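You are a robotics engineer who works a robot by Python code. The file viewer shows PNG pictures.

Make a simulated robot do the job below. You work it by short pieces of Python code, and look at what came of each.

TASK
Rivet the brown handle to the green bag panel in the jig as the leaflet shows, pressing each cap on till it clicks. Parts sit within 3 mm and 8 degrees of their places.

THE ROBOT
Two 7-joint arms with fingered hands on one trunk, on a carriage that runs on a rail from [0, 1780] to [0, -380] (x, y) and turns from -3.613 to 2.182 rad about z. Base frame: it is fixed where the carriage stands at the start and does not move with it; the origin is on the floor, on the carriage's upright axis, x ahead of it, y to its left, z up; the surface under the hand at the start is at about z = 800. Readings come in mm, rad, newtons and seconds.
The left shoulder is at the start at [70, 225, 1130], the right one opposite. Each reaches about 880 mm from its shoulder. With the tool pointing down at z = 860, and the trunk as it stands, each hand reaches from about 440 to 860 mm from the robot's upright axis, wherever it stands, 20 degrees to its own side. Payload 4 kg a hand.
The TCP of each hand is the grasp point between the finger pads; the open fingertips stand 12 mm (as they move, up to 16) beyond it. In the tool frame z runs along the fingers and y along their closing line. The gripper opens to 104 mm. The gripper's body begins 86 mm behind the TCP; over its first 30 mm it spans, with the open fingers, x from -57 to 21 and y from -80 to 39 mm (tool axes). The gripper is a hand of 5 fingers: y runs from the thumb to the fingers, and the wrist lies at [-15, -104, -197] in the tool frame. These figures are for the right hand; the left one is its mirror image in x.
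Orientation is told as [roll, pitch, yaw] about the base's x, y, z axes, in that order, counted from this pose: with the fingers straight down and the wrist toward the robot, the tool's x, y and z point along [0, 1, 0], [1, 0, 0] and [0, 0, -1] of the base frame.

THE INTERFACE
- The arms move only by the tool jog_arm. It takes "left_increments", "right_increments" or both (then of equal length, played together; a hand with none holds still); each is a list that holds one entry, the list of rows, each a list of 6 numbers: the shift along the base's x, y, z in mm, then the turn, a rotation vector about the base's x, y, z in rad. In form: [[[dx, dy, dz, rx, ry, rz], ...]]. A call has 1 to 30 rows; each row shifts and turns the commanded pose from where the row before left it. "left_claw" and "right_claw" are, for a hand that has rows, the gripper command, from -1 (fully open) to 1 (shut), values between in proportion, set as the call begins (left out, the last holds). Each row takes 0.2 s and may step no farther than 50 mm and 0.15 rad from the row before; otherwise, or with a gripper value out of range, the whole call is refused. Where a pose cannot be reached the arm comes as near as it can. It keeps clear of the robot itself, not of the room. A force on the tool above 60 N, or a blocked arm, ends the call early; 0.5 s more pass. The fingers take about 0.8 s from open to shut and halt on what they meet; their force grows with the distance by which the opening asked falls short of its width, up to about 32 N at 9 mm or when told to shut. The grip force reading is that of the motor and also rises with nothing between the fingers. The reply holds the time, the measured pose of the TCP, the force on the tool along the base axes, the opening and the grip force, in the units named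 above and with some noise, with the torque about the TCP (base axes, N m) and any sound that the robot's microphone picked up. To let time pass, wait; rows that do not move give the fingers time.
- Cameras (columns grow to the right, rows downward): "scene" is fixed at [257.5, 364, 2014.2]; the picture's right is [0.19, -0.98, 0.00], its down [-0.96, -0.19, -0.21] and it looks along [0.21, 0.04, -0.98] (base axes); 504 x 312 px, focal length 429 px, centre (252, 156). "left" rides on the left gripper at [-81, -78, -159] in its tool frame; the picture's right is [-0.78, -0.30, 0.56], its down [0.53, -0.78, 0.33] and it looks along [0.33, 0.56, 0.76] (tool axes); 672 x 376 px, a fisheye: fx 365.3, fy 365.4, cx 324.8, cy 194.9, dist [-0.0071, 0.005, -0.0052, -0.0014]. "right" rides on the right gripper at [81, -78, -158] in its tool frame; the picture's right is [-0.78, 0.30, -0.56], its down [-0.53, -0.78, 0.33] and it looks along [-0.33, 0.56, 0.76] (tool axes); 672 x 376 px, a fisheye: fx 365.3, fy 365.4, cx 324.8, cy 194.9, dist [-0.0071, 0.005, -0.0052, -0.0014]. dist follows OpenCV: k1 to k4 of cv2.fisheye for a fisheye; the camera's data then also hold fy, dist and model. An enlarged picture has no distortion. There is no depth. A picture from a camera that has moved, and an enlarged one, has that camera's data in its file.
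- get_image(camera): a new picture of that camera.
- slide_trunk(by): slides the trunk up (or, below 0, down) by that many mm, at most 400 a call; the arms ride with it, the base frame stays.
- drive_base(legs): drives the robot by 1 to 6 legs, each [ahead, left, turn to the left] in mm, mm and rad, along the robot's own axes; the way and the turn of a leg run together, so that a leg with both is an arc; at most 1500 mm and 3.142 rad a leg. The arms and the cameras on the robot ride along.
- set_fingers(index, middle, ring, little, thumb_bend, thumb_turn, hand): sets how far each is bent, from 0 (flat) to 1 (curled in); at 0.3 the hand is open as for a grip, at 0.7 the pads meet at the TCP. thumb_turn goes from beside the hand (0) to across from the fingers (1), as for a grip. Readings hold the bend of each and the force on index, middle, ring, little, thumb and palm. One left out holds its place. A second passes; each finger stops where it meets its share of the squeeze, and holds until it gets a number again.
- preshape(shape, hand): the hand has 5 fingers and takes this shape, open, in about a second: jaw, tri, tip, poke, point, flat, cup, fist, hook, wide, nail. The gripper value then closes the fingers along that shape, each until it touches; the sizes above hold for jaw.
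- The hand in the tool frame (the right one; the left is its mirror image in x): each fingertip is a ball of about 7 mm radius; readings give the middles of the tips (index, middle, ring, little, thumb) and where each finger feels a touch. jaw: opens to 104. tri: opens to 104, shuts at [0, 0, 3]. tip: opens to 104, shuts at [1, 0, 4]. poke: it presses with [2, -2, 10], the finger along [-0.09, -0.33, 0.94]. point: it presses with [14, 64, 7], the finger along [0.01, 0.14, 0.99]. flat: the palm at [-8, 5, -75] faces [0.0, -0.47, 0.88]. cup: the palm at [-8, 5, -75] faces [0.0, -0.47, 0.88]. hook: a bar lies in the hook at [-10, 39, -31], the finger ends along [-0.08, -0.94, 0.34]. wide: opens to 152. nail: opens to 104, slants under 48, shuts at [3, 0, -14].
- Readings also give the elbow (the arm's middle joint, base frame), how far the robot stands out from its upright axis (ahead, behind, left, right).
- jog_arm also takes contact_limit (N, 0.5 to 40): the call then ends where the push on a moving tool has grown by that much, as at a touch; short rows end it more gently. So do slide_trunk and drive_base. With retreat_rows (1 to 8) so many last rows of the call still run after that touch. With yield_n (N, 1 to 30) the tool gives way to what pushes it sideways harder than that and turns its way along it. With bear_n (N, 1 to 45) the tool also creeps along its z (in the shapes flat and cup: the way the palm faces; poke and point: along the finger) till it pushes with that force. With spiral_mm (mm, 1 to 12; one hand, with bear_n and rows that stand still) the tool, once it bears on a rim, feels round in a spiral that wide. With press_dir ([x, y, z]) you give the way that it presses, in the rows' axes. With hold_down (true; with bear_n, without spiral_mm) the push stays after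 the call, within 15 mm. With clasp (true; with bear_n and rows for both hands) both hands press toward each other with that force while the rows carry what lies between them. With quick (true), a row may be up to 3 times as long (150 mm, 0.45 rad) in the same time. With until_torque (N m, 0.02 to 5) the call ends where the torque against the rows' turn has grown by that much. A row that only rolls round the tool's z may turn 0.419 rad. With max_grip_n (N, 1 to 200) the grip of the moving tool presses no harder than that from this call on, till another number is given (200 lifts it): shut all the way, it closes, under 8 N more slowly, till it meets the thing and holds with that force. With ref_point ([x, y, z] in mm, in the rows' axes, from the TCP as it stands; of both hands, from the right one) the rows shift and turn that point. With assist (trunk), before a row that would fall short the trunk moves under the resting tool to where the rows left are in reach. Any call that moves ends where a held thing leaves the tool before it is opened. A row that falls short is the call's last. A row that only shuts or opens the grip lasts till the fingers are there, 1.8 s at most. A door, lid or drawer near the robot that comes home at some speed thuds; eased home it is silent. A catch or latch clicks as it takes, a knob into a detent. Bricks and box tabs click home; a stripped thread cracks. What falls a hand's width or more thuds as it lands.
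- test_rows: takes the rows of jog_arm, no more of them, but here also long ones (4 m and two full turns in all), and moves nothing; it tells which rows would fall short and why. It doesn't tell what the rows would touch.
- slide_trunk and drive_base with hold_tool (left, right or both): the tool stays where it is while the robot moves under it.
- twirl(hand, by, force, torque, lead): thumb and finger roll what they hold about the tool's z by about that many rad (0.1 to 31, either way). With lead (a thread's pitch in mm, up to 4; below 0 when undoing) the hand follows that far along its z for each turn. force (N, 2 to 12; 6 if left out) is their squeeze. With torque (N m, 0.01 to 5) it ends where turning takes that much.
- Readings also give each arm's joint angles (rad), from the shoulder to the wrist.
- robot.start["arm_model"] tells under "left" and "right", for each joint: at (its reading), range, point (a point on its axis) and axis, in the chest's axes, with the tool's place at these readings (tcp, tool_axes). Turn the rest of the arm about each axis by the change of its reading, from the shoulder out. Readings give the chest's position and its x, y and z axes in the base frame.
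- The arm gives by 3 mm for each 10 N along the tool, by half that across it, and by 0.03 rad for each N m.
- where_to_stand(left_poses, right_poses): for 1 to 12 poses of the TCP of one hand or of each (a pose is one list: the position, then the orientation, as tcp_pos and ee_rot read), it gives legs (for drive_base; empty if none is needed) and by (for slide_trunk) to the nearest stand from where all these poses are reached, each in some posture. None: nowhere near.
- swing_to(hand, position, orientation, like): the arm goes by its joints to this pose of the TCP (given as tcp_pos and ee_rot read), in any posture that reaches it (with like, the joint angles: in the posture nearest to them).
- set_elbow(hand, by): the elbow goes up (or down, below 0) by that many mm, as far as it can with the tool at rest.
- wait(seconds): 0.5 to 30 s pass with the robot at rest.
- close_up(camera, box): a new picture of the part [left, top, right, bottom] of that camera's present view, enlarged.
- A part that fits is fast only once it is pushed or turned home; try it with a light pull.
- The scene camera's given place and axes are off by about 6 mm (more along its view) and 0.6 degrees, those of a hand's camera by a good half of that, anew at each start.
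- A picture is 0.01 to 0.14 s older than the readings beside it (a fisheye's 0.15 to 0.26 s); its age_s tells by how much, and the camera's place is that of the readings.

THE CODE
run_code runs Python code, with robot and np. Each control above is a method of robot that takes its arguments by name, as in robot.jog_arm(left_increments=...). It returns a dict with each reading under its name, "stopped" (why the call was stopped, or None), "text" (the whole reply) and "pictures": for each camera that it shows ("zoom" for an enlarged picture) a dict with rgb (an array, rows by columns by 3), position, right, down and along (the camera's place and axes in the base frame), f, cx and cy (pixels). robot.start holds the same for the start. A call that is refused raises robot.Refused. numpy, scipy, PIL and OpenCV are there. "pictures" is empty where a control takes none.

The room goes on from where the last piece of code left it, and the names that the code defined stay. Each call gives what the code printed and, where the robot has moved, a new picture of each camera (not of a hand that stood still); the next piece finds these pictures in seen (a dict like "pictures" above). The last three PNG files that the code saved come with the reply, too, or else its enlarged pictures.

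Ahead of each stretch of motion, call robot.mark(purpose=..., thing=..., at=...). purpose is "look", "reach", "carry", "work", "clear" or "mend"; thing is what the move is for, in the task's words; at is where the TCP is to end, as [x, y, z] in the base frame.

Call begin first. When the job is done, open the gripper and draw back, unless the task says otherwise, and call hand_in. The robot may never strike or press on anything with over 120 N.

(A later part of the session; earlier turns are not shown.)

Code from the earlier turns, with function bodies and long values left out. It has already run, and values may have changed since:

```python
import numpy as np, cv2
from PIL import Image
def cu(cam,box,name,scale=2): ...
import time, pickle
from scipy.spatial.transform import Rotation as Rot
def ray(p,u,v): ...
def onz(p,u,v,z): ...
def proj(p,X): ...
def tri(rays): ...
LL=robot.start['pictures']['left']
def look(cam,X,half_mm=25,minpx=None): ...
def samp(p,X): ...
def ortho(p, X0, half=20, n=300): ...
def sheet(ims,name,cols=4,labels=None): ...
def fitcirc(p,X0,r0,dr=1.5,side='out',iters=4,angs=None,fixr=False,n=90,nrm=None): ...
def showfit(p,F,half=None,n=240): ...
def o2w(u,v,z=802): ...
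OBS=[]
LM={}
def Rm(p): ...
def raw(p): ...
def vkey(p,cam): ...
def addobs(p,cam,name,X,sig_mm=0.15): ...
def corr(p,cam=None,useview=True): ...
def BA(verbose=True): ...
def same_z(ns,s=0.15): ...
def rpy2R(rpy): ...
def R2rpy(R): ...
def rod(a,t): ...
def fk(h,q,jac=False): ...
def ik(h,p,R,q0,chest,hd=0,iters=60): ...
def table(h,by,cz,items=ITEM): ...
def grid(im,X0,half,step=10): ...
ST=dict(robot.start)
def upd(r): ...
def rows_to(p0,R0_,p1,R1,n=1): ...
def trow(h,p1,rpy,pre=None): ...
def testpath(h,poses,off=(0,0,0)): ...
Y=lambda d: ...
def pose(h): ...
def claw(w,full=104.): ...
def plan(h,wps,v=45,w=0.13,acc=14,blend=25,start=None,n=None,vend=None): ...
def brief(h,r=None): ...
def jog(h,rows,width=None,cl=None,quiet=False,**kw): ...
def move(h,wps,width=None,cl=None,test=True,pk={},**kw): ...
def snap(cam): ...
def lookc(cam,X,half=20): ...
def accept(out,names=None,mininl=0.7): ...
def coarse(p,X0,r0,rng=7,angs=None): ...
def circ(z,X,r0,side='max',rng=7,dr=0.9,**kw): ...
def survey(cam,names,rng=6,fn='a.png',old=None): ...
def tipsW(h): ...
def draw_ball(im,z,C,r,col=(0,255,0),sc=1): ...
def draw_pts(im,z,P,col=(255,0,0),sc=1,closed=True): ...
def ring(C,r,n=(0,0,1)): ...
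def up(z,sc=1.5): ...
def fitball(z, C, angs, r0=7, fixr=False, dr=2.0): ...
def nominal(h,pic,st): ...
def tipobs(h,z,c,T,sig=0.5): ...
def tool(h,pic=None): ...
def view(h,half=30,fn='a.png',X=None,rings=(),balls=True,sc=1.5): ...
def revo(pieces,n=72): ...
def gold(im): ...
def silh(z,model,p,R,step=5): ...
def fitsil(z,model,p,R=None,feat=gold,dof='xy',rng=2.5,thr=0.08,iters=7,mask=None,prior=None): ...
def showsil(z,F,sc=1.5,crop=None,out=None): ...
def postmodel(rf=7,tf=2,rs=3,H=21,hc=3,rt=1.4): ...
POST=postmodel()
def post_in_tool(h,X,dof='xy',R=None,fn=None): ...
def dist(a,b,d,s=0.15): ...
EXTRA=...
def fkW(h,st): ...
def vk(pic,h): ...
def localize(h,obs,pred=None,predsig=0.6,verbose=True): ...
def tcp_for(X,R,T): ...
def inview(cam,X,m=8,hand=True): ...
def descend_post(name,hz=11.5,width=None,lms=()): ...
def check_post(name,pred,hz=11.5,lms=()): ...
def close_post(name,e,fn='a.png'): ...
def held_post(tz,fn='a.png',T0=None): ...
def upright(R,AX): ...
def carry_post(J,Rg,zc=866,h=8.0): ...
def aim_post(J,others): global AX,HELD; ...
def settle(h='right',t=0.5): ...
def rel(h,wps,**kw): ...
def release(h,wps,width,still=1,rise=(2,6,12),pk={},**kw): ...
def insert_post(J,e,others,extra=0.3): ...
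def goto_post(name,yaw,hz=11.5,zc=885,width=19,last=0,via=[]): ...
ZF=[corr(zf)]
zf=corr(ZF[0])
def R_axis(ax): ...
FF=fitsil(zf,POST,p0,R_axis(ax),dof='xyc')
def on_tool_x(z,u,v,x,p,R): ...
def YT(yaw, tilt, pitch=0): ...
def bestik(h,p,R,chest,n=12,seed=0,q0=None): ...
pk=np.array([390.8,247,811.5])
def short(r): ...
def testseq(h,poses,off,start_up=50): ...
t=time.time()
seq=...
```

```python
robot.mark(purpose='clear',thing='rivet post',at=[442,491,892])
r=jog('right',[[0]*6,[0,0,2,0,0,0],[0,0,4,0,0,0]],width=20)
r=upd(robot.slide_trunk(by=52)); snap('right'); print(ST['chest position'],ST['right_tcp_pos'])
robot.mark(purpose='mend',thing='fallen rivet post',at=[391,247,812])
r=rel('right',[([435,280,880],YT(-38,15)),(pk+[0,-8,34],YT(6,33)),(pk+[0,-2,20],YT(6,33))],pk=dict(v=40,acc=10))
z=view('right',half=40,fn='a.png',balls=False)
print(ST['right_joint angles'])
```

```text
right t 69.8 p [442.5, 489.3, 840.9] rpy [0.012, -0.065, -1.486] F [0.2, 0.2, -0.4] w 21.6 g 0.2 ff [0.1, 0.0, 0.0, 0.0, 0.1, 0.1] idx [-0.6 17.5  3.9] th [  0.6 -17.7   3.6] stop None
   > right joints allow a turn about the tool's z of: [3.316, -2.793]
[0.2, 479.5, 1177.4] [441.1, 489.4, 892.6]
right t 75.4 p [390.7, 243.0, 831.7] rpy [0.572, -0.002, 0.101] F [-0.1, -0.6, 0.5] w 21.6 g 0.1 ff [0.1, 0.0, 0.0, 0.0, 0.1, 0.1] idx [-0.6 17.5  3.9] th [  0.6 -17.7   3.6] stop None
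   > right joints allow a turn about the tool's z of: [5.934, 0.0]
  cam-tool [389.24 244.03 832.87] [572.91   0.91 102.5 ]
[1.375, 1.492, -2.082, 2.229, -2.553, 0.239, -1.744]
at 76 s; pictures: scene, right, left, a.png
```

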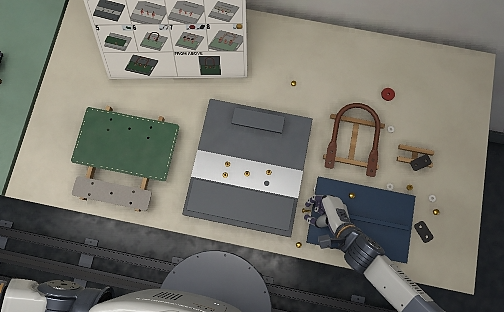

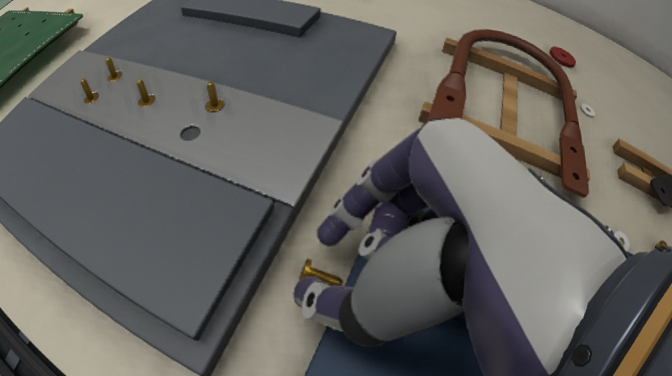

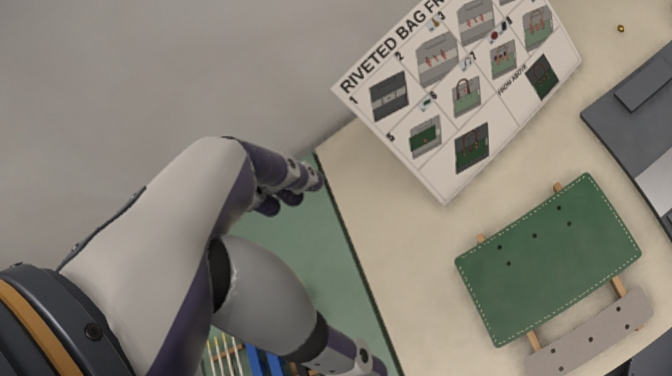

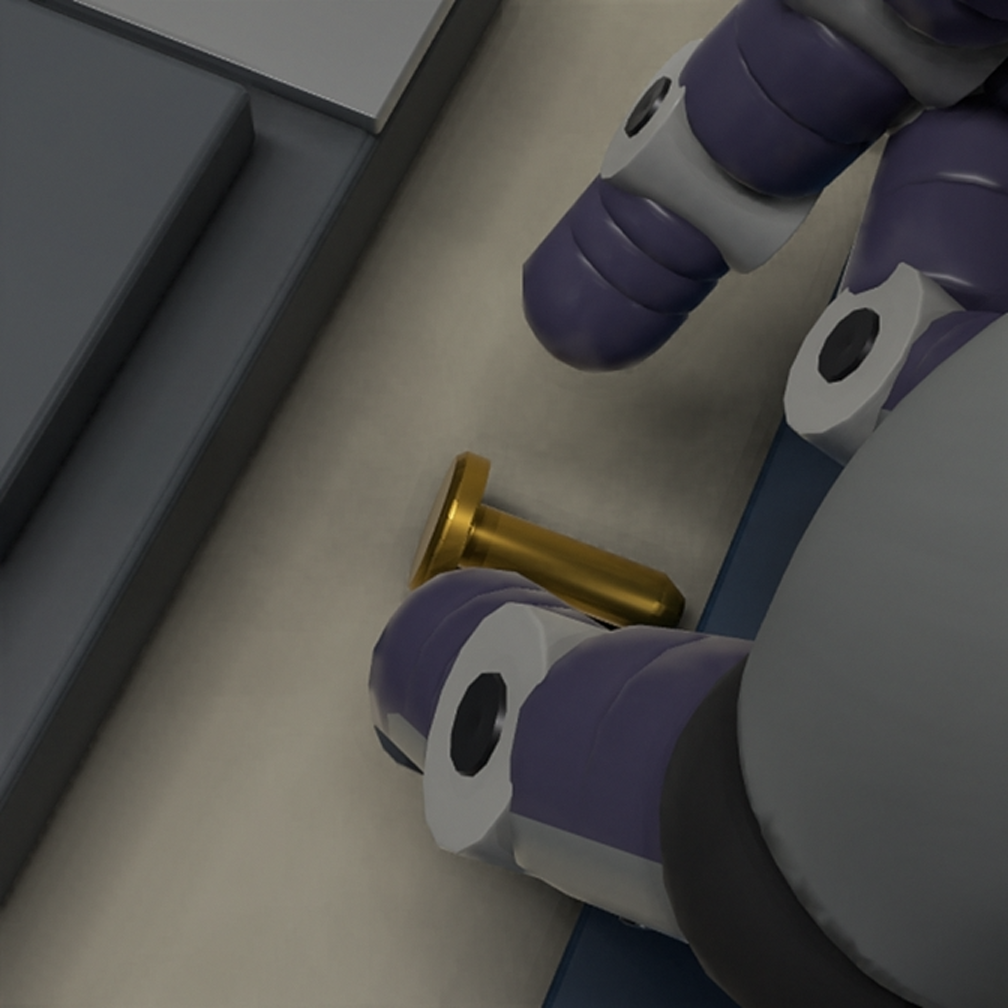

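```python
o=survey('right',['J5','H1','H3','H4','W1'],fn='b.png'); accept(o,mininl=0.75)
zl=lookc('right',FF['p']+8*FF['R'][:,2],20)
F2=fitsil(zl,POST,FF['p'],FF['R'],dof='xyc',rng=3); print(F2['p'],F2['R'][:,2],F2['inl'])
addobs(zl,'right','F',F2['p'],0.12); addobs(zf,'right','F',FF['p'],0.25)
EXTRA.append(lambda L,C:(L['F'][2]-L['P1'][2]-4.8)/0.3)
snap('scene')
ims=[]
for i in '1234':
    zq=lookc('right',LM['J'+i]+[0,0,8],20); F=fitsil(zq,POST,LM['J'+i],rng=3); print(i,F['p']-LM['J'+i],F['inl']); ims.append(showsil(zq,F,1.5,1.4,300))
    addobs(zq,'right','Q'+i,F['p'],0.2)
    zq=lookc('scene',LM['J'+i],10); F=circ(zq,LM['J'+i],6.85,rng=1.5,dr=0.5); print('  scene',F['c']-LM['J'+i],F['r'],F['inl']); ims.append(showfit(zq,F,n=300))
    addobs(zq,'scene','Q'+i,F['c'],0.15)
    EXTRA.append((lambda i:lambda L,C:(L['Q'+i][2]-L['J'+i][2])/0.3)(i))
sheet(ims,'c.png',4)
_=BA(['F','J5','Q1','Q2','Q3','Q4','J1','J2','J3','J4','W1','P1'])
zl=corr(zl); F2=fitsil(zl,POST,LM['F'],F2['R'],dof='xyc',rng=1); print(F2['p'],F2['R'][:,2],F2['inl'])
Image.fromarray(showsil(zl,F2)).save('a.png')
p,R=tool('right'); print(p,R2rpy(R))
```

```text
J5 [443.15 370.56 820.45] d [-0.33 -0.18] r 7.75 inl 0.78
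H1 [571.03 205.26 817.93] d [ 0.53 -0.6 ] r 3.86 inl 0.9
H3 [571.06  84.74 817.95] d [ 0.61 -1.15] r 3.78 inl 0.77
H4 [539.02  84.69 817.91] d [ 0.5 -1.2] r 3.76 inl 0.97
W1 [677.16  43.33 802.99] d [-0.2  -0.81] r 9.96 inl 0.91
[389.17 252.78 808.2 ] [ 0.14 -0.97 -0.21] 0.5357142857142857
1 [0.7  2.49 0.  ] 0.34375
  scene [-0.31  0.13  0.  ] 6.849510857311792 0.8777777777777778
2 [0.34 2.49 0.  ] 0.4603174603174603
  scene [-0.6   0.43  0.  ] 7.033254795458733 0.7333333333333333
3 [0.5  1.72 0.  ] 0.47368421052631576
  scene [-0.49 -0.01  0.  ] 6.824817303448847 0.8111111111111111
4 [0.91 1.02 0.  ] 0.47191011235955055
  scene [0.73 0.6  0.  ] 7.027528335714383 0.7888888888888889
cost 38.1 n 106 rms 0.08 worst [('right', 'J5', np.float64(0.56)), ('right', 'F', np.float64(0.39)), ('right', 'Q2', np.float64(0.23)), ('right', 'P3', np.float64(0.22))]
scene [ 0.98 -0.63 -5.73] [  3.13 -10.83  -5.6 ] sd [1.76 2.84 1.2 ] [2.32 1.37 1.57]
left [-2.91 -2.02 -1.28] [ 4.92  1.07 -1.  ] sd [1.34 1.25 1.33] [2.24 2.29 1.95]
right [-1.75  2.63  7.94] [ 0.67 -0.06 -0.37] sd [0.42 0.46 0.91] [1.42 1.51 1.58]
F [389.62 252.99 807.11] +- [0.51 0.56 0.95] 2
J1 [475.29 490.36 820.3 ] +- [0.69 0.55 0.97] 2
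J2 [443.18 490.32 820.38] +- [0.69 0.56 0.97] 3
J3 [459.24 430.35 820.37] +- [0.62 0.55 0.98] 2
J4 [475.33 370.41 820.23] +- [0.56 0.54 0.97] 4
J5 [443.28 370.37 820.2 ] +- [0.56 0.54 0.97] 5
P1 [555.3  251.9  802.65] +- [0.52 0.56 0.94] 4
Q1 [474.95 490.52 820.52] +- [0.7  0.58 1.  ] 2
Q2 [442.67 490.73 820.49] +- [0.7  0.58 1.  ] 2
Q3 [458.76 430.36 820.62] +- [0.63 0.56 0.99] 2
Q4 [476.   371.03 820.1 ] +- [0.58 0.55 0.98] 2
W1 [677.28  43.72 802.3 ] +- [0.56 0.64 0.98] 8
[389.56 252.96 807.11] [ 0.14 -0.97 -0.21] 0.5357142857142857
[389.43 244.15 832.21] [0.57 0.   0.1 ]
at 76 s; pictures: b.png, c.png, a.png
```

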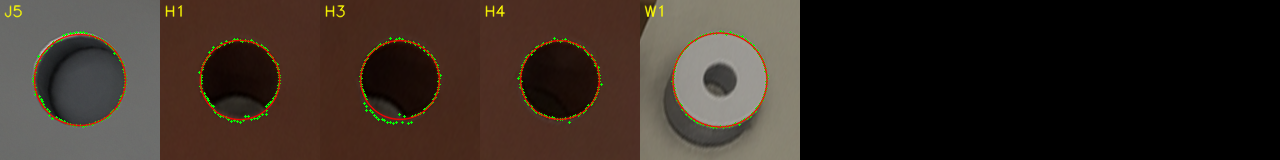

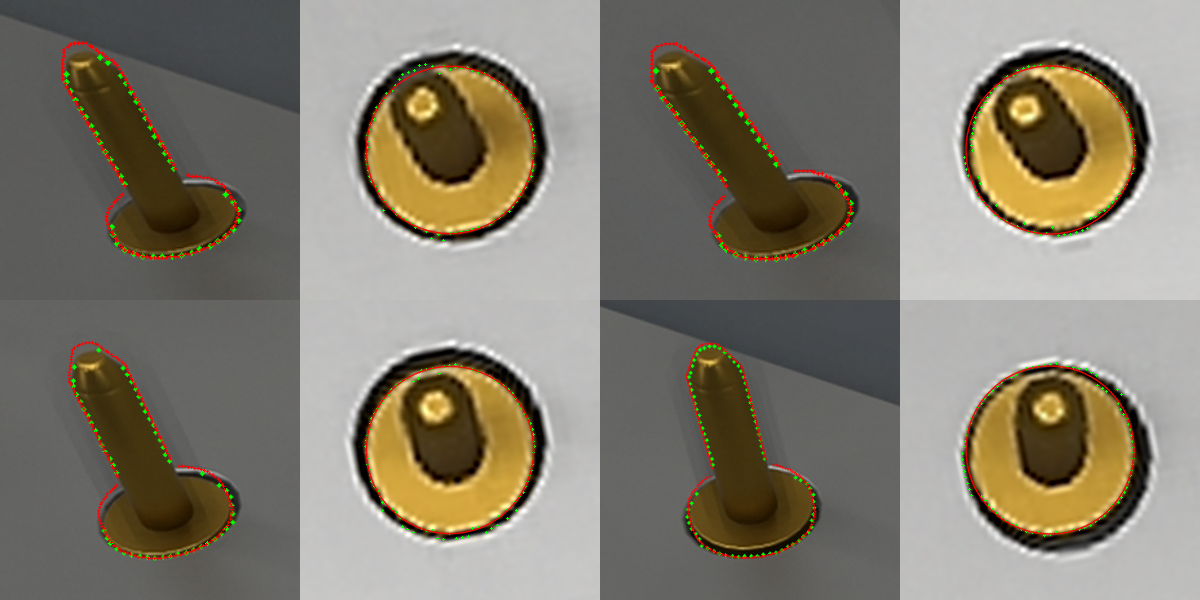

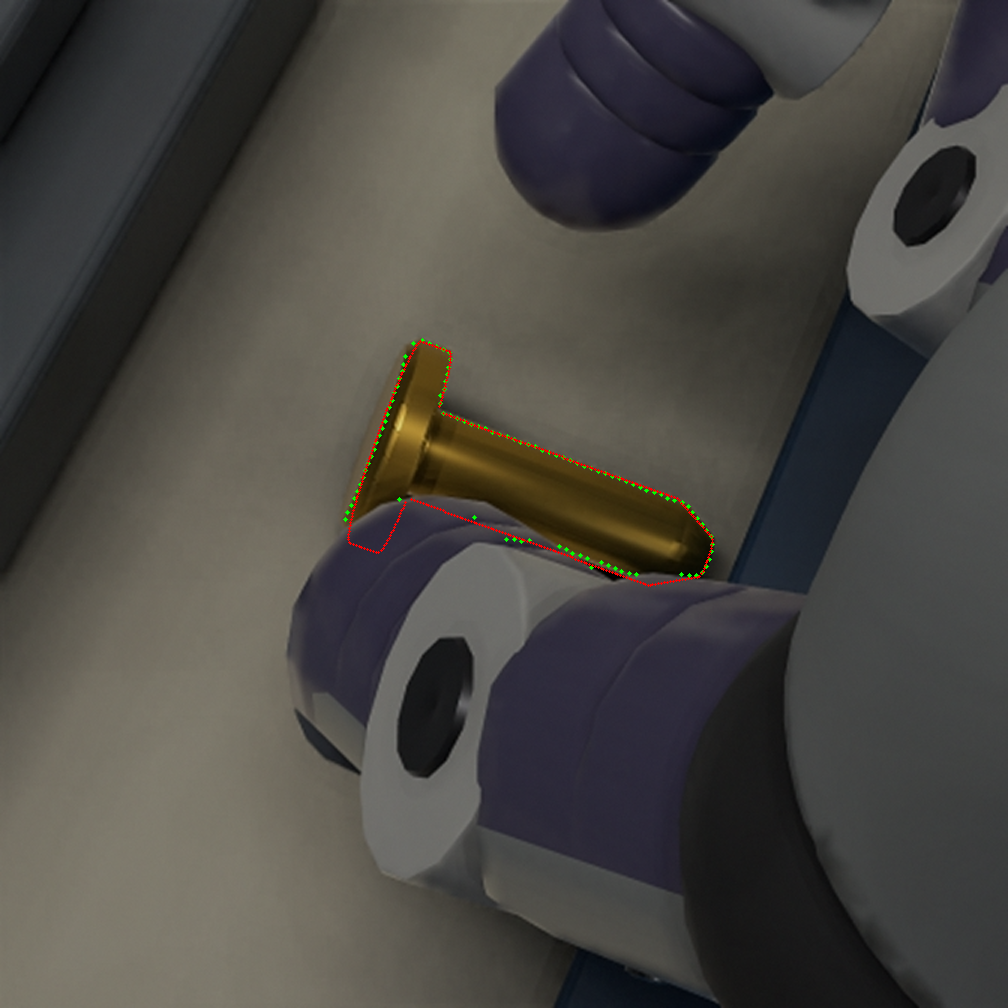

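```python
POSTIN=postmodel(tf=0.01)
OBS[:]=[o_ for o_ in OBS if not(o_[1][0]=='Q' and o_[0][0]=='right')]
ims=[];ZQ={}
for i in '1234':
    zq=lookc('right',LM['J'+i]+[0,0,8],20); ZQ[i]=zq
    F=fitsil(zq,POSTIN,LM['Q'+i],rng=2); Ft=fitsil(zq,POSTIN,F['p'],dof='xyab',rng=1); print(i,F['p']-LM['J'+i],F['inl'],'| tilt fit',Ft['p']-LM['J'+i],Ft['tilt'],Ft['inl'])
    ims.append(showsil(zq,F,1.5,1.4,450)); F['T']=F['T'][:0]
    addobs(zq,'right','Q'+i,F['p'],0.2)
for i in '1234':
    u,v=proj(ZQ[i],LM['J'+i]+[0,0,8]).astype(int); ims.append(cv2.resize(ZQ[i]['rgb'][max(v-110,0):v+110,max(u-110,0):u+110],(450,450),interpolation=cv2.INTER_CUBIC))
sheet(ims,'c.png',4)
_=BA(['F','J5','Q1','Q2','Q3','Q4','J1','J2','J3','J4','W1','P1'])
```

```text
1 [-1.71 -2.12  0.21] 0.55 | tilt fit [-1.71 -2.03  0.21] [-0.12 -1.09] 0.6
2 [-1.44 -2.12  0.11] 0.5901639344262295 | tilt fit [-1.3  -1.91  0.11] [-0.7  -1.65] 0.6166666666666667
3 [-1.63 -1.61  0.25] 0.4864864864864865 | tilt fit [-1.6  -1.63  0.25] [-0.13 -0.17] 0.5833333333333334
4 [-0.18 -0.07 -0.12] 0.4 | tilt fit [-0.2  -0.09 -0.12] [0.66 0.67] 0.4418604651162791
cost 32.8 n 106 rms 0.05 worst [('right', 'F', np.float64(0.28)), ('right', 'P1', np.float64(0.25)), ('right', 'Q2', np.float64(0.2)), ('right', 'P3', np.float64(0.2))]
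scene [ 0.78  0.31 -5.76] [  3.98 -10.77  -5.81] sd [1.76 2.83 1.2 ] [2.32 1.37 1.56]
left [-2.86 -1.89 -1.49] [ 5.08  0.58 -1.16] sd [1.34 1.25 1.33] [2.24 2.29 1.95]
right [-1.52  2.78  7.7 ] [ 1.62 -1.08  0.49] sd [0.42 0.46 0.91] [1.42 1.51 1.58]
F [389.77 253.21 807.37] +- [0.51 0.56 0.95] 2
J1 [475.35 490.5  820.3 ] +- [0.69 0.55 0.97] 2
J2 [443.23 490.47 820.33] +- [0.69 0.55 0.97] 3
J3 [459.31 430.49 820.31] +- [0.62 0.55 0.98] 2
J4 [475.39 370.54 820.26] +- [0.56 0.54 0.97] 4
J5 [443.35 370.52 820.31] +- [0.56 0.54 0.97] 5
P1 [555.39 252.08 802.85] +- [0.52 0.56 0.94] 4
Q1 [475.   490.65 820.31] +- [0.7  0.58 1.  ] 2
Q2 [442.73 490.85 820.23] +- [0.7  0.58 1.  ] 2
Q3 [458.79 430.49 820.34] +- [0.63 0.56 0.99] 2
Q4 [476.07 371.17 820.22] +- [0.58 0.55 0.98] 2
W1 [677.44  43.88 802.41] +- [0.56 0.64 0.98] 8
at 76 s; pictures: c.png
```

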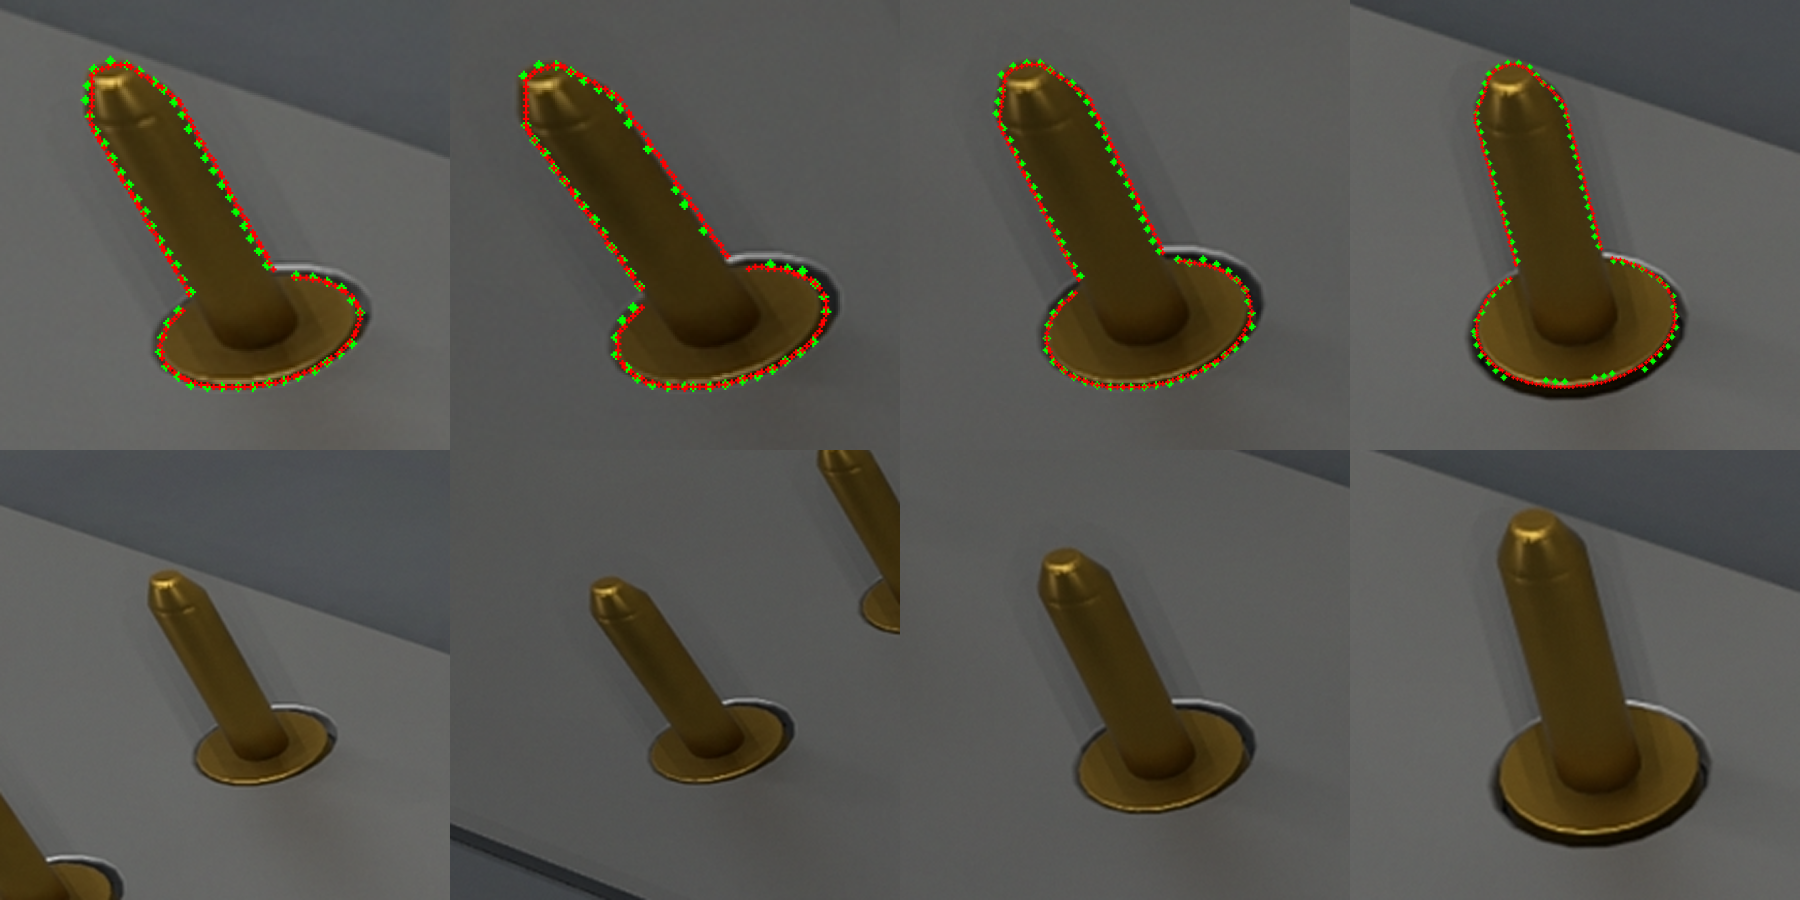

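```python
zl=corr(zl); F2=fitsil(zl,POST,LM['F'],F2['R'],dof='xyc',rng=1)
PINCH=np.array([0.3,0.0,3.6]); TZ=800.7
p,R=tool('right'); X=F2['p']+8*F2['R'][:,2]; X[2]=TZ+7.5
g=tcp_for(X,R,PINCH); d=g-p; print(X,d)
rows=[[d[0]*.6,d[1]*.6,-5,0,0,0],[d[0]*.4,d[1]*.4,-5,0,0,0],[0,0,-4.5,0,0,0],[0,0,(d[2]+14.5)*0.55,0,0,0],[0,0,(d[2]+14.5)*0.45,0,0,0]]+[[0,0,-1.2,0,0,0]]*4
r=jog('right',rows,contact_limit=3); settle(); brief('right',r)
zl2=lookc('right',X,20); F3=fitsil(zl2,POST,F2['p'],F2['R'],dof='xyc',rng=3); print(F3['p'],F3['R'][:,2],F3['inl'])
o=survey('right',['J5','H1','H3','H4','W1'],fn='b.png')
p,R=localize('right',[(zl2,F3['p'],F2['p'],0.1)]+[(o[k][0],o[k][1]['c'],LM[k],0.3) for k in o if o[k][1]['inl']>0.7])
print('pinch',p+R@PINCH,'want',X)
Image.fromarray(showsil(zl2,F3)).save('a.png')
```

```text
[390.85 245.45 808.2 ] [  1.52  -1.04 -21.5 ]
right t 77.7 p [392.5, 242.5, 811.0] rpy [0.572, -0.002, 0.101] F [0.3, 0.2, 1.1] w 21.4 g 0.1 ff [0.1, 0.0, 0.0, 0.1, 0.5, 0.0] idx [-0.6 17.5  3.9] th [  0.4 -17.6   2.6] stop stopped in row 7 (right hand): the force on the tool changed by as much as was asked; the commanded pose now lies on the row's line, as far along as the tool got
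   > right_touch: [-, -, -, -, [-5.4, -18.7, 11.1]]
   > right joints allow a turn about the tool's z of: [5.934, -1.047]
   > stopped in row 7 (right hand): the force on the tool changed by as much as was asked; the commanded pose now lies on the row's line, as far along as the tool got
right t 78.2 p [389.6, 241.6, 811.9] rpy [0.572, -0.002, 0.101] F [-0.3, -0.2, 1.1] w 22.0 g 0.1 ff [0.0, 0.0, 0.0, 0.1, 0.6, 0.1] idx [-0.6 17.5  3.9] th [  0.8 -18.    2.2] stop None
   > right_touch: [-, -, -, -, [-5.4, -18.7, 11.1]]
   > right joints allow a turn about the tool's z of: [5.934, -1.047]
   > stopped in row 7 (right hand): the force on the tool changed by as much as was asked; the commanded pose now lies on the row's line, as far along as the tool got
[389.4  251.91 807.37] [ 0.14 -0.97 -0.21] 0.5548387096774193
J5 [443.12 368.84 820.31] d [-0.23 -1.67] r 7.7 inl 0.82
H1 [569.3  204.35 818.03] d [-1.06 -1.34] r 3.8 inl 0.82
H3 [568.61  85.16 817.98] d [-1.73 -0.59] r 3.73 inl 0.89
H4 [536.8   85.17 817.98] d [-1.6  -0.58] r 3.71 inl 0.98
W1 [674.84  43.51 802.41] d [-2.6  -0.37] r 9.91 inl 0.94
loc [390.34 242.6  812.72] [573.34  -0.17 101.72] corr [0.01 1.34 0.55] sd [0.19 0.25 0.33] res [0.01, 0.07, 0.12, 0.03, 0.09, 0.09] 
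pinch [390.12 244.79 809.86] want [390.85 245.45 808.2 ]
at 78 s; pictures: scene, right, b.png, a.png
```

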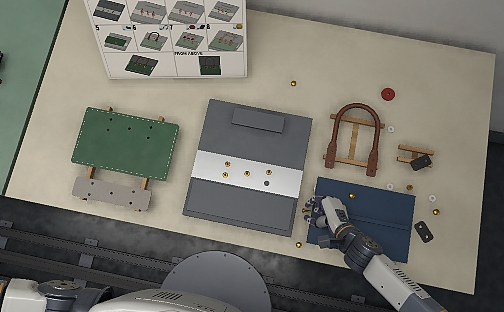

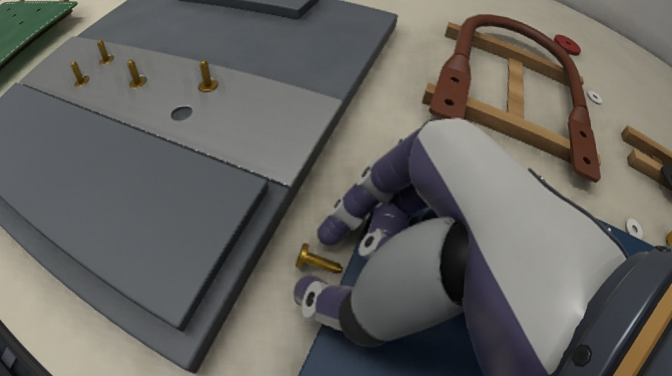

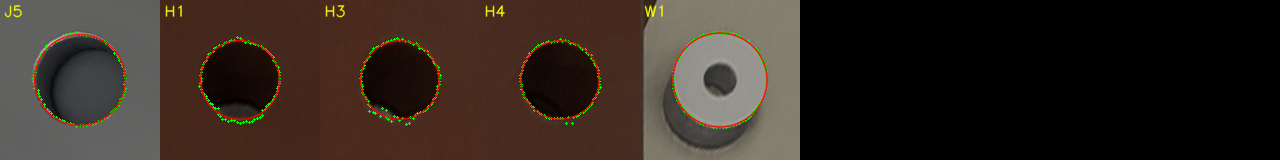

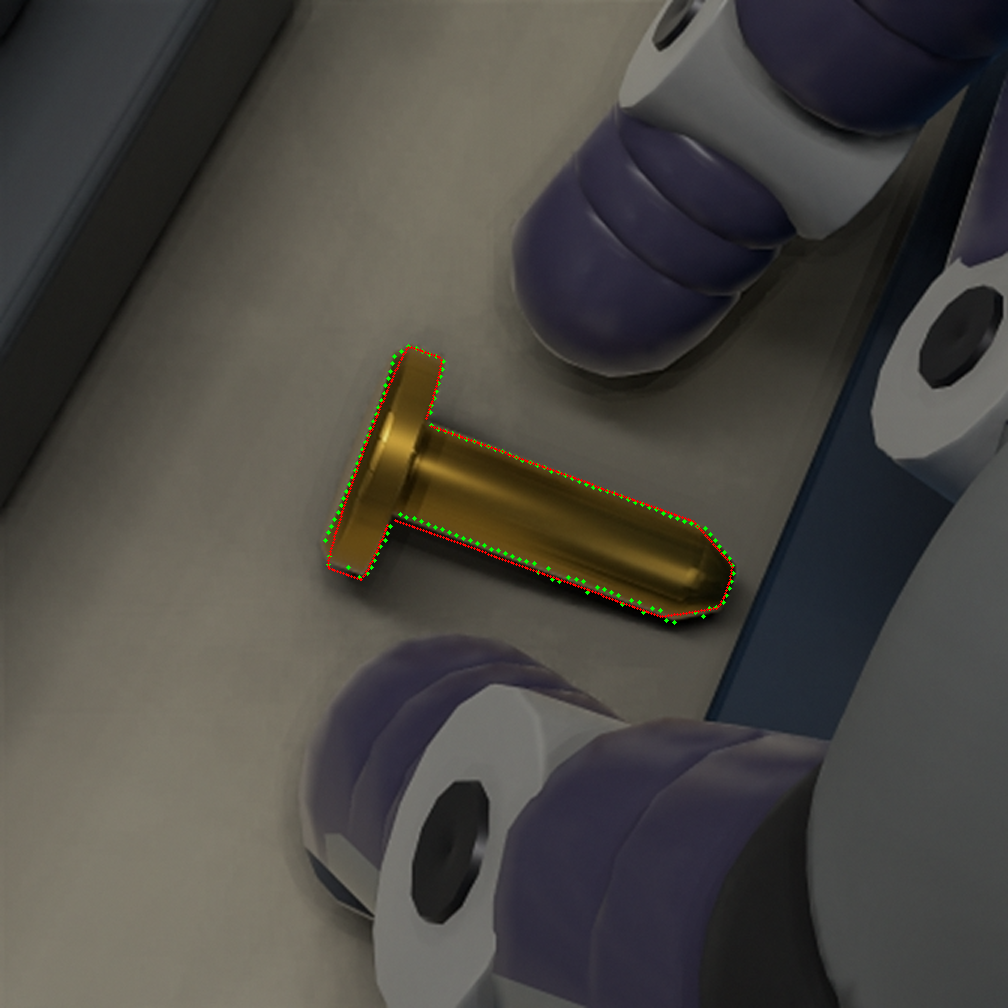

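```python
zf=corr(ZF[0]); 
a_top=[(460,8),(583,98)]; a_bot=[(432,62),(550,157)]
matz=LM['P4'][2]-2.2; print('mat z',matz)
for t_,b_ in zip(a_top,a_bot):
    B=onz(zf,b_[0]/1.5,b_[1]/1.5,matz); o_,d_=ray(zf,t_[0]/1.5,t_[1]/1.5)
    T,_r=tri([(o_,d_),(B,np.array([0,0,1.]))]); print(B,T,_r)
zs=lookc('scene',[395,40,815],60)
Image.fromarray(grid(ortho(zs,[395,40,815],70,700),[395,40,815],70,10)).save('a.png')
z0=corr(raw(LL),'left'); Image.fromarray(grid(ortho(z0,[395,140,815],100,700),[395,140,815],100,10)).save('b.png')
```

```text
mat z 809.0152528663025
[404.94 220.13 809.02] [404.95 220.14 815.43] [0.01, 0.01]
[393.88 220.12 809.02] [393.95 220.13 816.29] [0.07, 0.07]
at 78 s; pictures: a.png, b.png
```

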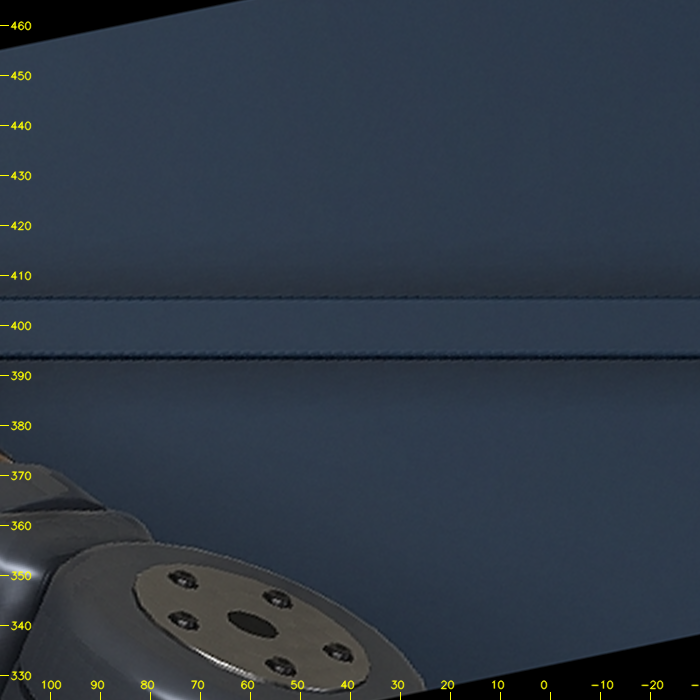

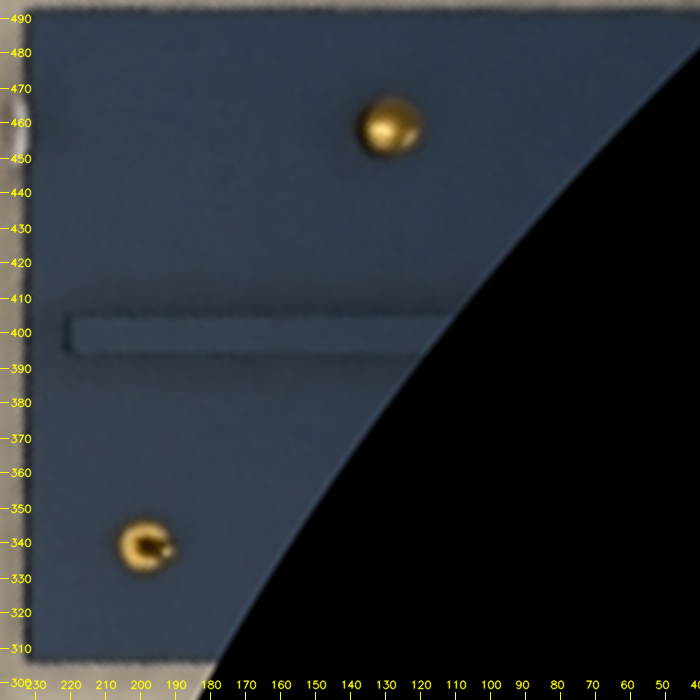

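```python
p,R=tool('right'); axF=F2['R'][:,2]; Cm=F2['p']-1.0*axF
up_=np.array([0,0,1.])-axF*axF[2]; up_/=np.linalg.norm(up_)
X=Cm+up_*(809.6-Cm[2])/up_[2]; print(Cm,X)
R1=Rot.from_euler('z',2.3,degrees=True).as_matrix()@R
g=tcp_for(X,R1,PINCH); d=g-p; rv=np.radians(2.3); print(d)
rows=[[d[0]*.25,d[1]*.25,1.5,0,0,rv/3],[d[0]*.45,d[1]*.45,0,0,0,rv/3],[d[0]*.3,d[1]*.3,-0.3,0,0,rv/3],[0,0,-0.9,0,0,0]]
print(short(robot.test_rows(right_increments=[[[float(x) for x in r] for r in rows]])))
r=jog('right',rows); settle()
def loc_fallen(pred=None):
    zl2=lookc('right',X,20); F3=fitsil(zl2,POST,F2['p'],F2['R'],dof='xyc',rng=3); print(F3['p'],F3['R'][:,2],F3['inl'])
    o=survey('right',['J5','H1','H3','H4','W1'],fn='b.png')
    p,R=localize('right',[(zl2,F3['p'],F2['p'],0.1)]+[(o[k][0],o[k][1]['c'],LM[k],0.3) for k in o if o[k][1]['inl']>0.7],pred)
    f=np.array(ST['right_fingertips']); im=showsil(zl2,F3)
    Image.fromarray(im).save('a.png')
    for T in([0.2,17.5,3.9],[0.2,-17.8,3.0],PINCH):
        w=p+R@np.array(T)-Cm; print('axial',w@axF,'up',w@up_,'side',w@np.cross(axF,up_))
    return p,R
p,R=loc_fallen()
```

```text
[389.59 254.15 807.59] [389.65 253.71 809.6 ]
[-0.38  8.92 -0.26]
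every row is in reach
right t 79.5 p [391.2, 250.3, 813.4] rpy [0.572, 0.0, 0.139] F [-0.6, 0.6, 0.7] w 22.1 g 0.1 ff [0.0, 0.0, 0.1, 0.0, 0.0, 0.0] idx [-0.6 17.5  3.9] th [  0.8 -18.    2.2] stop None
   > right joints allow a turn about the tool's z of: [5.934, -1.047]
[389.46 253.33 807.37] [ 0.13 -0.97 -0.21] 0.5705128205128205
J5 [443.11 370.28 820.31] d [-0.24 -0.24] r 7.69 inl 0.76
H1 [568.94 205.92 818.03] d [-1.42  0.23] r 3.76 inl 0.81
H3 [568.16  86.97 817.98] d [-2.18  1.22] r 3.71 inl 0.9
H4 [536.46  86.96 817.98] d [-1.95  1.22] r 3.7 inl 0.97
W1 [673.9   45.49 802.41] d [-3.54  1.61] r 9.86 inl 0.93
loc [390.41 251.8  812.99] [573.31   0.32 140.32] corr [-0.3   0.04  0.46] sd [0.19 0.24 0.33] res [0.01, 0.06, 0.14, 0.05, 0.12, 0.13] 
axial -0.26625641425542235 up 2.226497448428818 side -17.9839283523989
axial -0.08290945371378261 up 3.0524625399585883 side 17.317405412200337
axial -0.3201087824926427 up 2.5339146075208916 side -0.4838542207635735
at 80 s; pictures: scene, right, b.png, a.png
```

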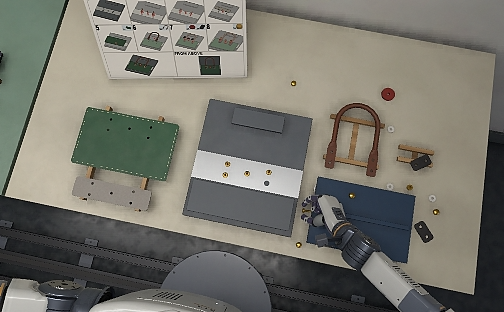

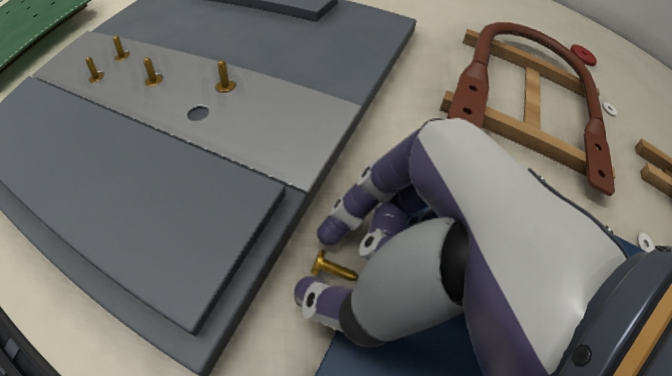

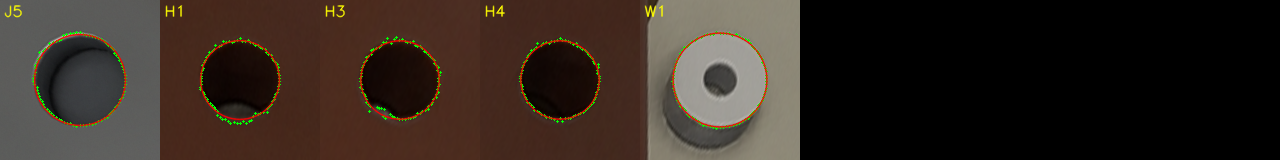

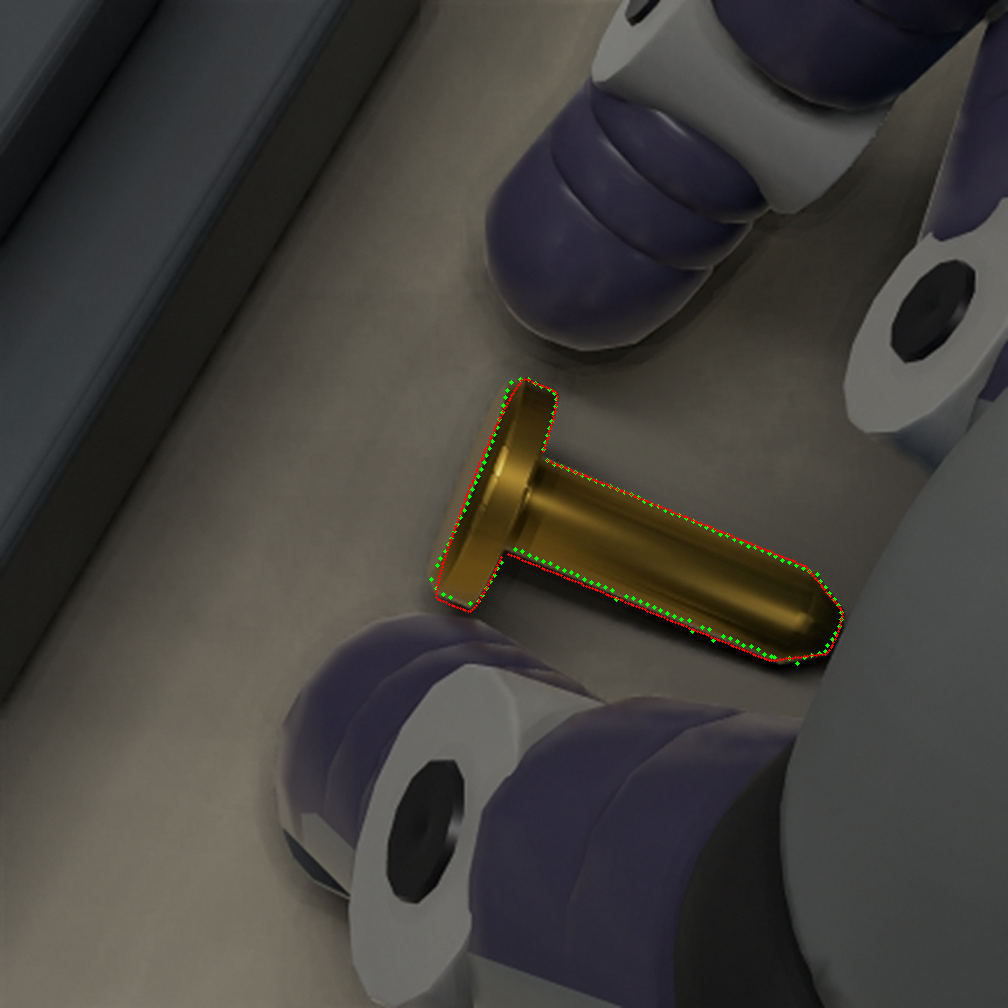

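```python
r=jog('right',[[-0.4,-0.05,-1.1,0,0,0]])
r=jog('right',[[0]*6]*4,cl=1,max_grip_n=4); snap('right')
def held_free(T,Rt,fn='a.png',dof='xyabc'):
    p,R=tool('right'); z=lookc('right',p+R@[-3,0,5],20)
    F=fitsil(z,POST,p+R@T,R@Rt,dof=dof,rng=2.5); Image.fromarray(showsil(z,F)).save(fn)
    T2=(F['p']-p)@R; print('held',T2,'axis tool',F['R'][:,2]@R,'axis world',F['R'][:,2],'inl',round(F['inl'],2)); return T2,R.T@F['R']
T0=(F2['p']-(p+[-0.4,-0.05,-0.8]))@R; Rt0=R.T@F2['R']; print(T0,Rt0[:,2])
T1,Rt1=held_free(T0,Rt0,dof='xyc')
```

```text
right t 80.7 p [389.6, 249.9, 812.6] rpy [0.572, 0.001, 0.139] F [0.3, -1.0, 3.2] w 22.0 g 0.1 ff [0.0, 0.1, 0.0, 0.0, 3.0, 0.0] idx [-0.6 17.5  3.9] th [  0.3 -16.7   2.7] stop None
   > right_touch: [-, -, -, -, [-4.9, -18.2, 10.7]]
   > right joints allow a turn about the tool's z of: [5.934, -1.047]
right t 82.1 p [389.3, 250.2, 812.4] rpy [0.574, 0.003, 0.139] F [-1.0, 0.3, 3.7] w 11.5 g 3.9 ff [2.9, 0.1, 0.0, 0.1, 5.4, 0.0] idx [ 0.9 11.1  4.2] th [  1.2 -13.6   3.5] stop None
   > left_mean force: [0.05, 0.21, -0.15]
   > right_mean force: [-0.35, -0.72, 2.93]
   > right_touch: [[-0.8, 5.9, 5.2], -, -, -, [-1.5, -11.3, 7.2]]
   > right joints allow a turn about the tool's z of: [5.934, -1.047]
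[-1.39 -0.08  4.84] [-0.94  0.   -0.35]
held [-1.74 -1.77  4.61] axis tool [-0.94  0.06 -0.35] axis world [ 0.19 -0.96 -0.22] inl 0.44
at 82 s; pictures: scene, right, a.png
```

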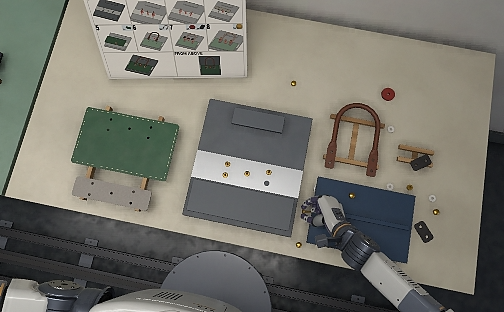

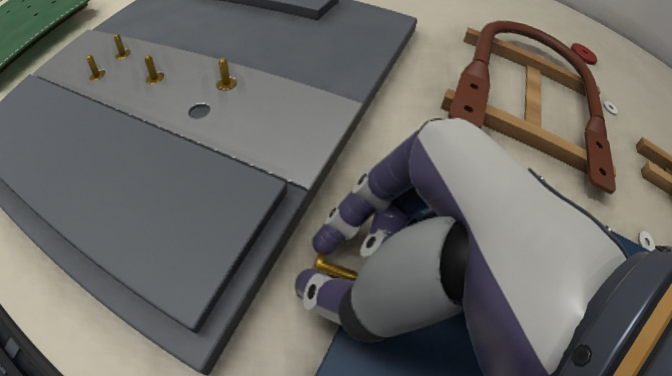

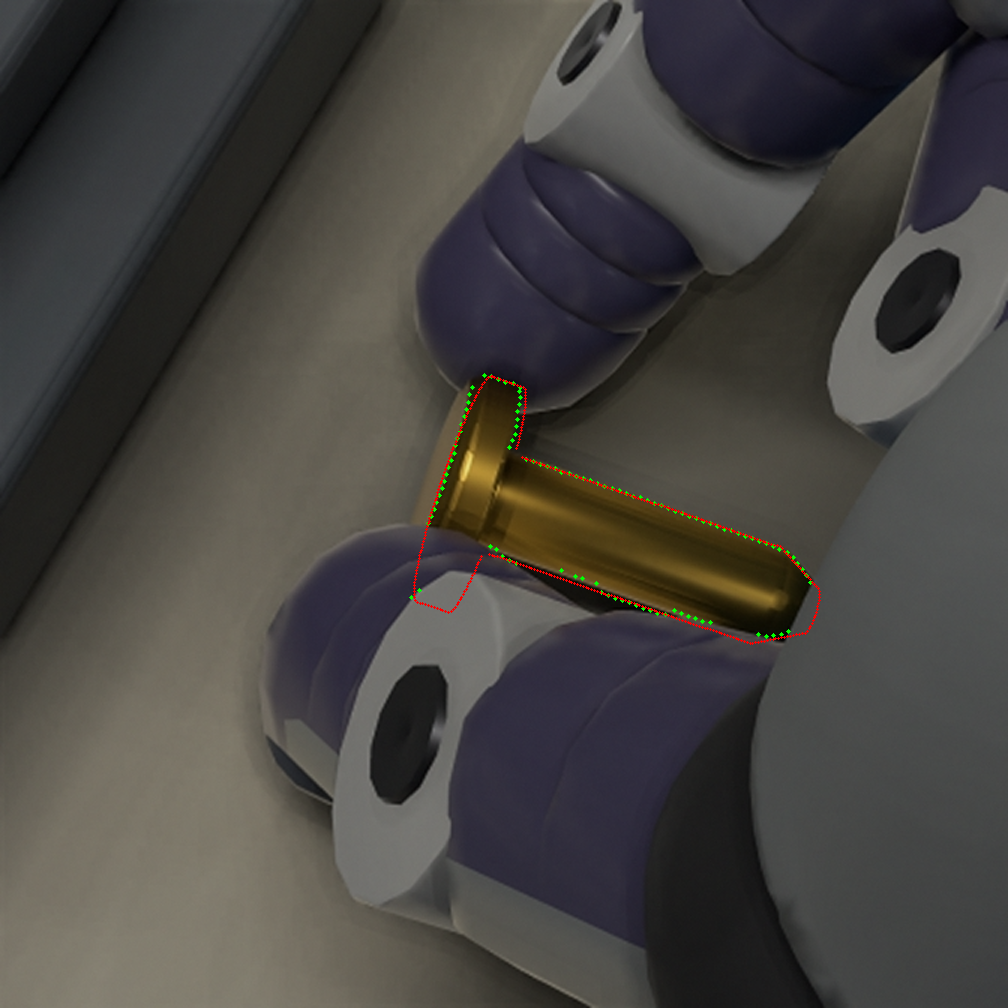

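```python
r=jog('right',[[0,0,2.5,0,0,0],[0,0,3.5,0,0,0]]); settle(); brief('right')
T2,Rt2=held_free(T1,Rt1,dof='xyac')
```

```text
right t 83.0 p [390.0, 251.1, 816.4] rpy [0.573, 0.001, 0.14] F [0.0, -0.1, -1.0] w 11.4 g 3.0 ff [2.2, 0.0, 0.0, 0.1, 2.4, 0.0] idx [ 0.9 11.1  4.2] th [  0.9 -13.2   3.2] stop None
   > right_touch: [[-0.2, 6.3, 5.0], -, -, -, [0.3, -7.4, 5.4]]
   > right joints allow a turn about the tool's z of: [5.934, -0.873]
right t 83.5 p [390.1, 251.0, 816.4] rpy [0.573, 0.001, 0.14] F [-1.0, 0.1, -1.2] w 11.4 g 3.0 ff [2.2, 0.1, 0.1, 0.1, 2.3, 0.1] idx [ 0.9 11.1  4.2] th [  0.9 -13.2   3.2] stop None
held [-1.72 -1.64  4.63] axis tool [-0.92  0.03 -0.38] axis world [ 0.17 -0.97 -0.18] inl 0.46
at 84 s; pictures: scene, right, a.png
```

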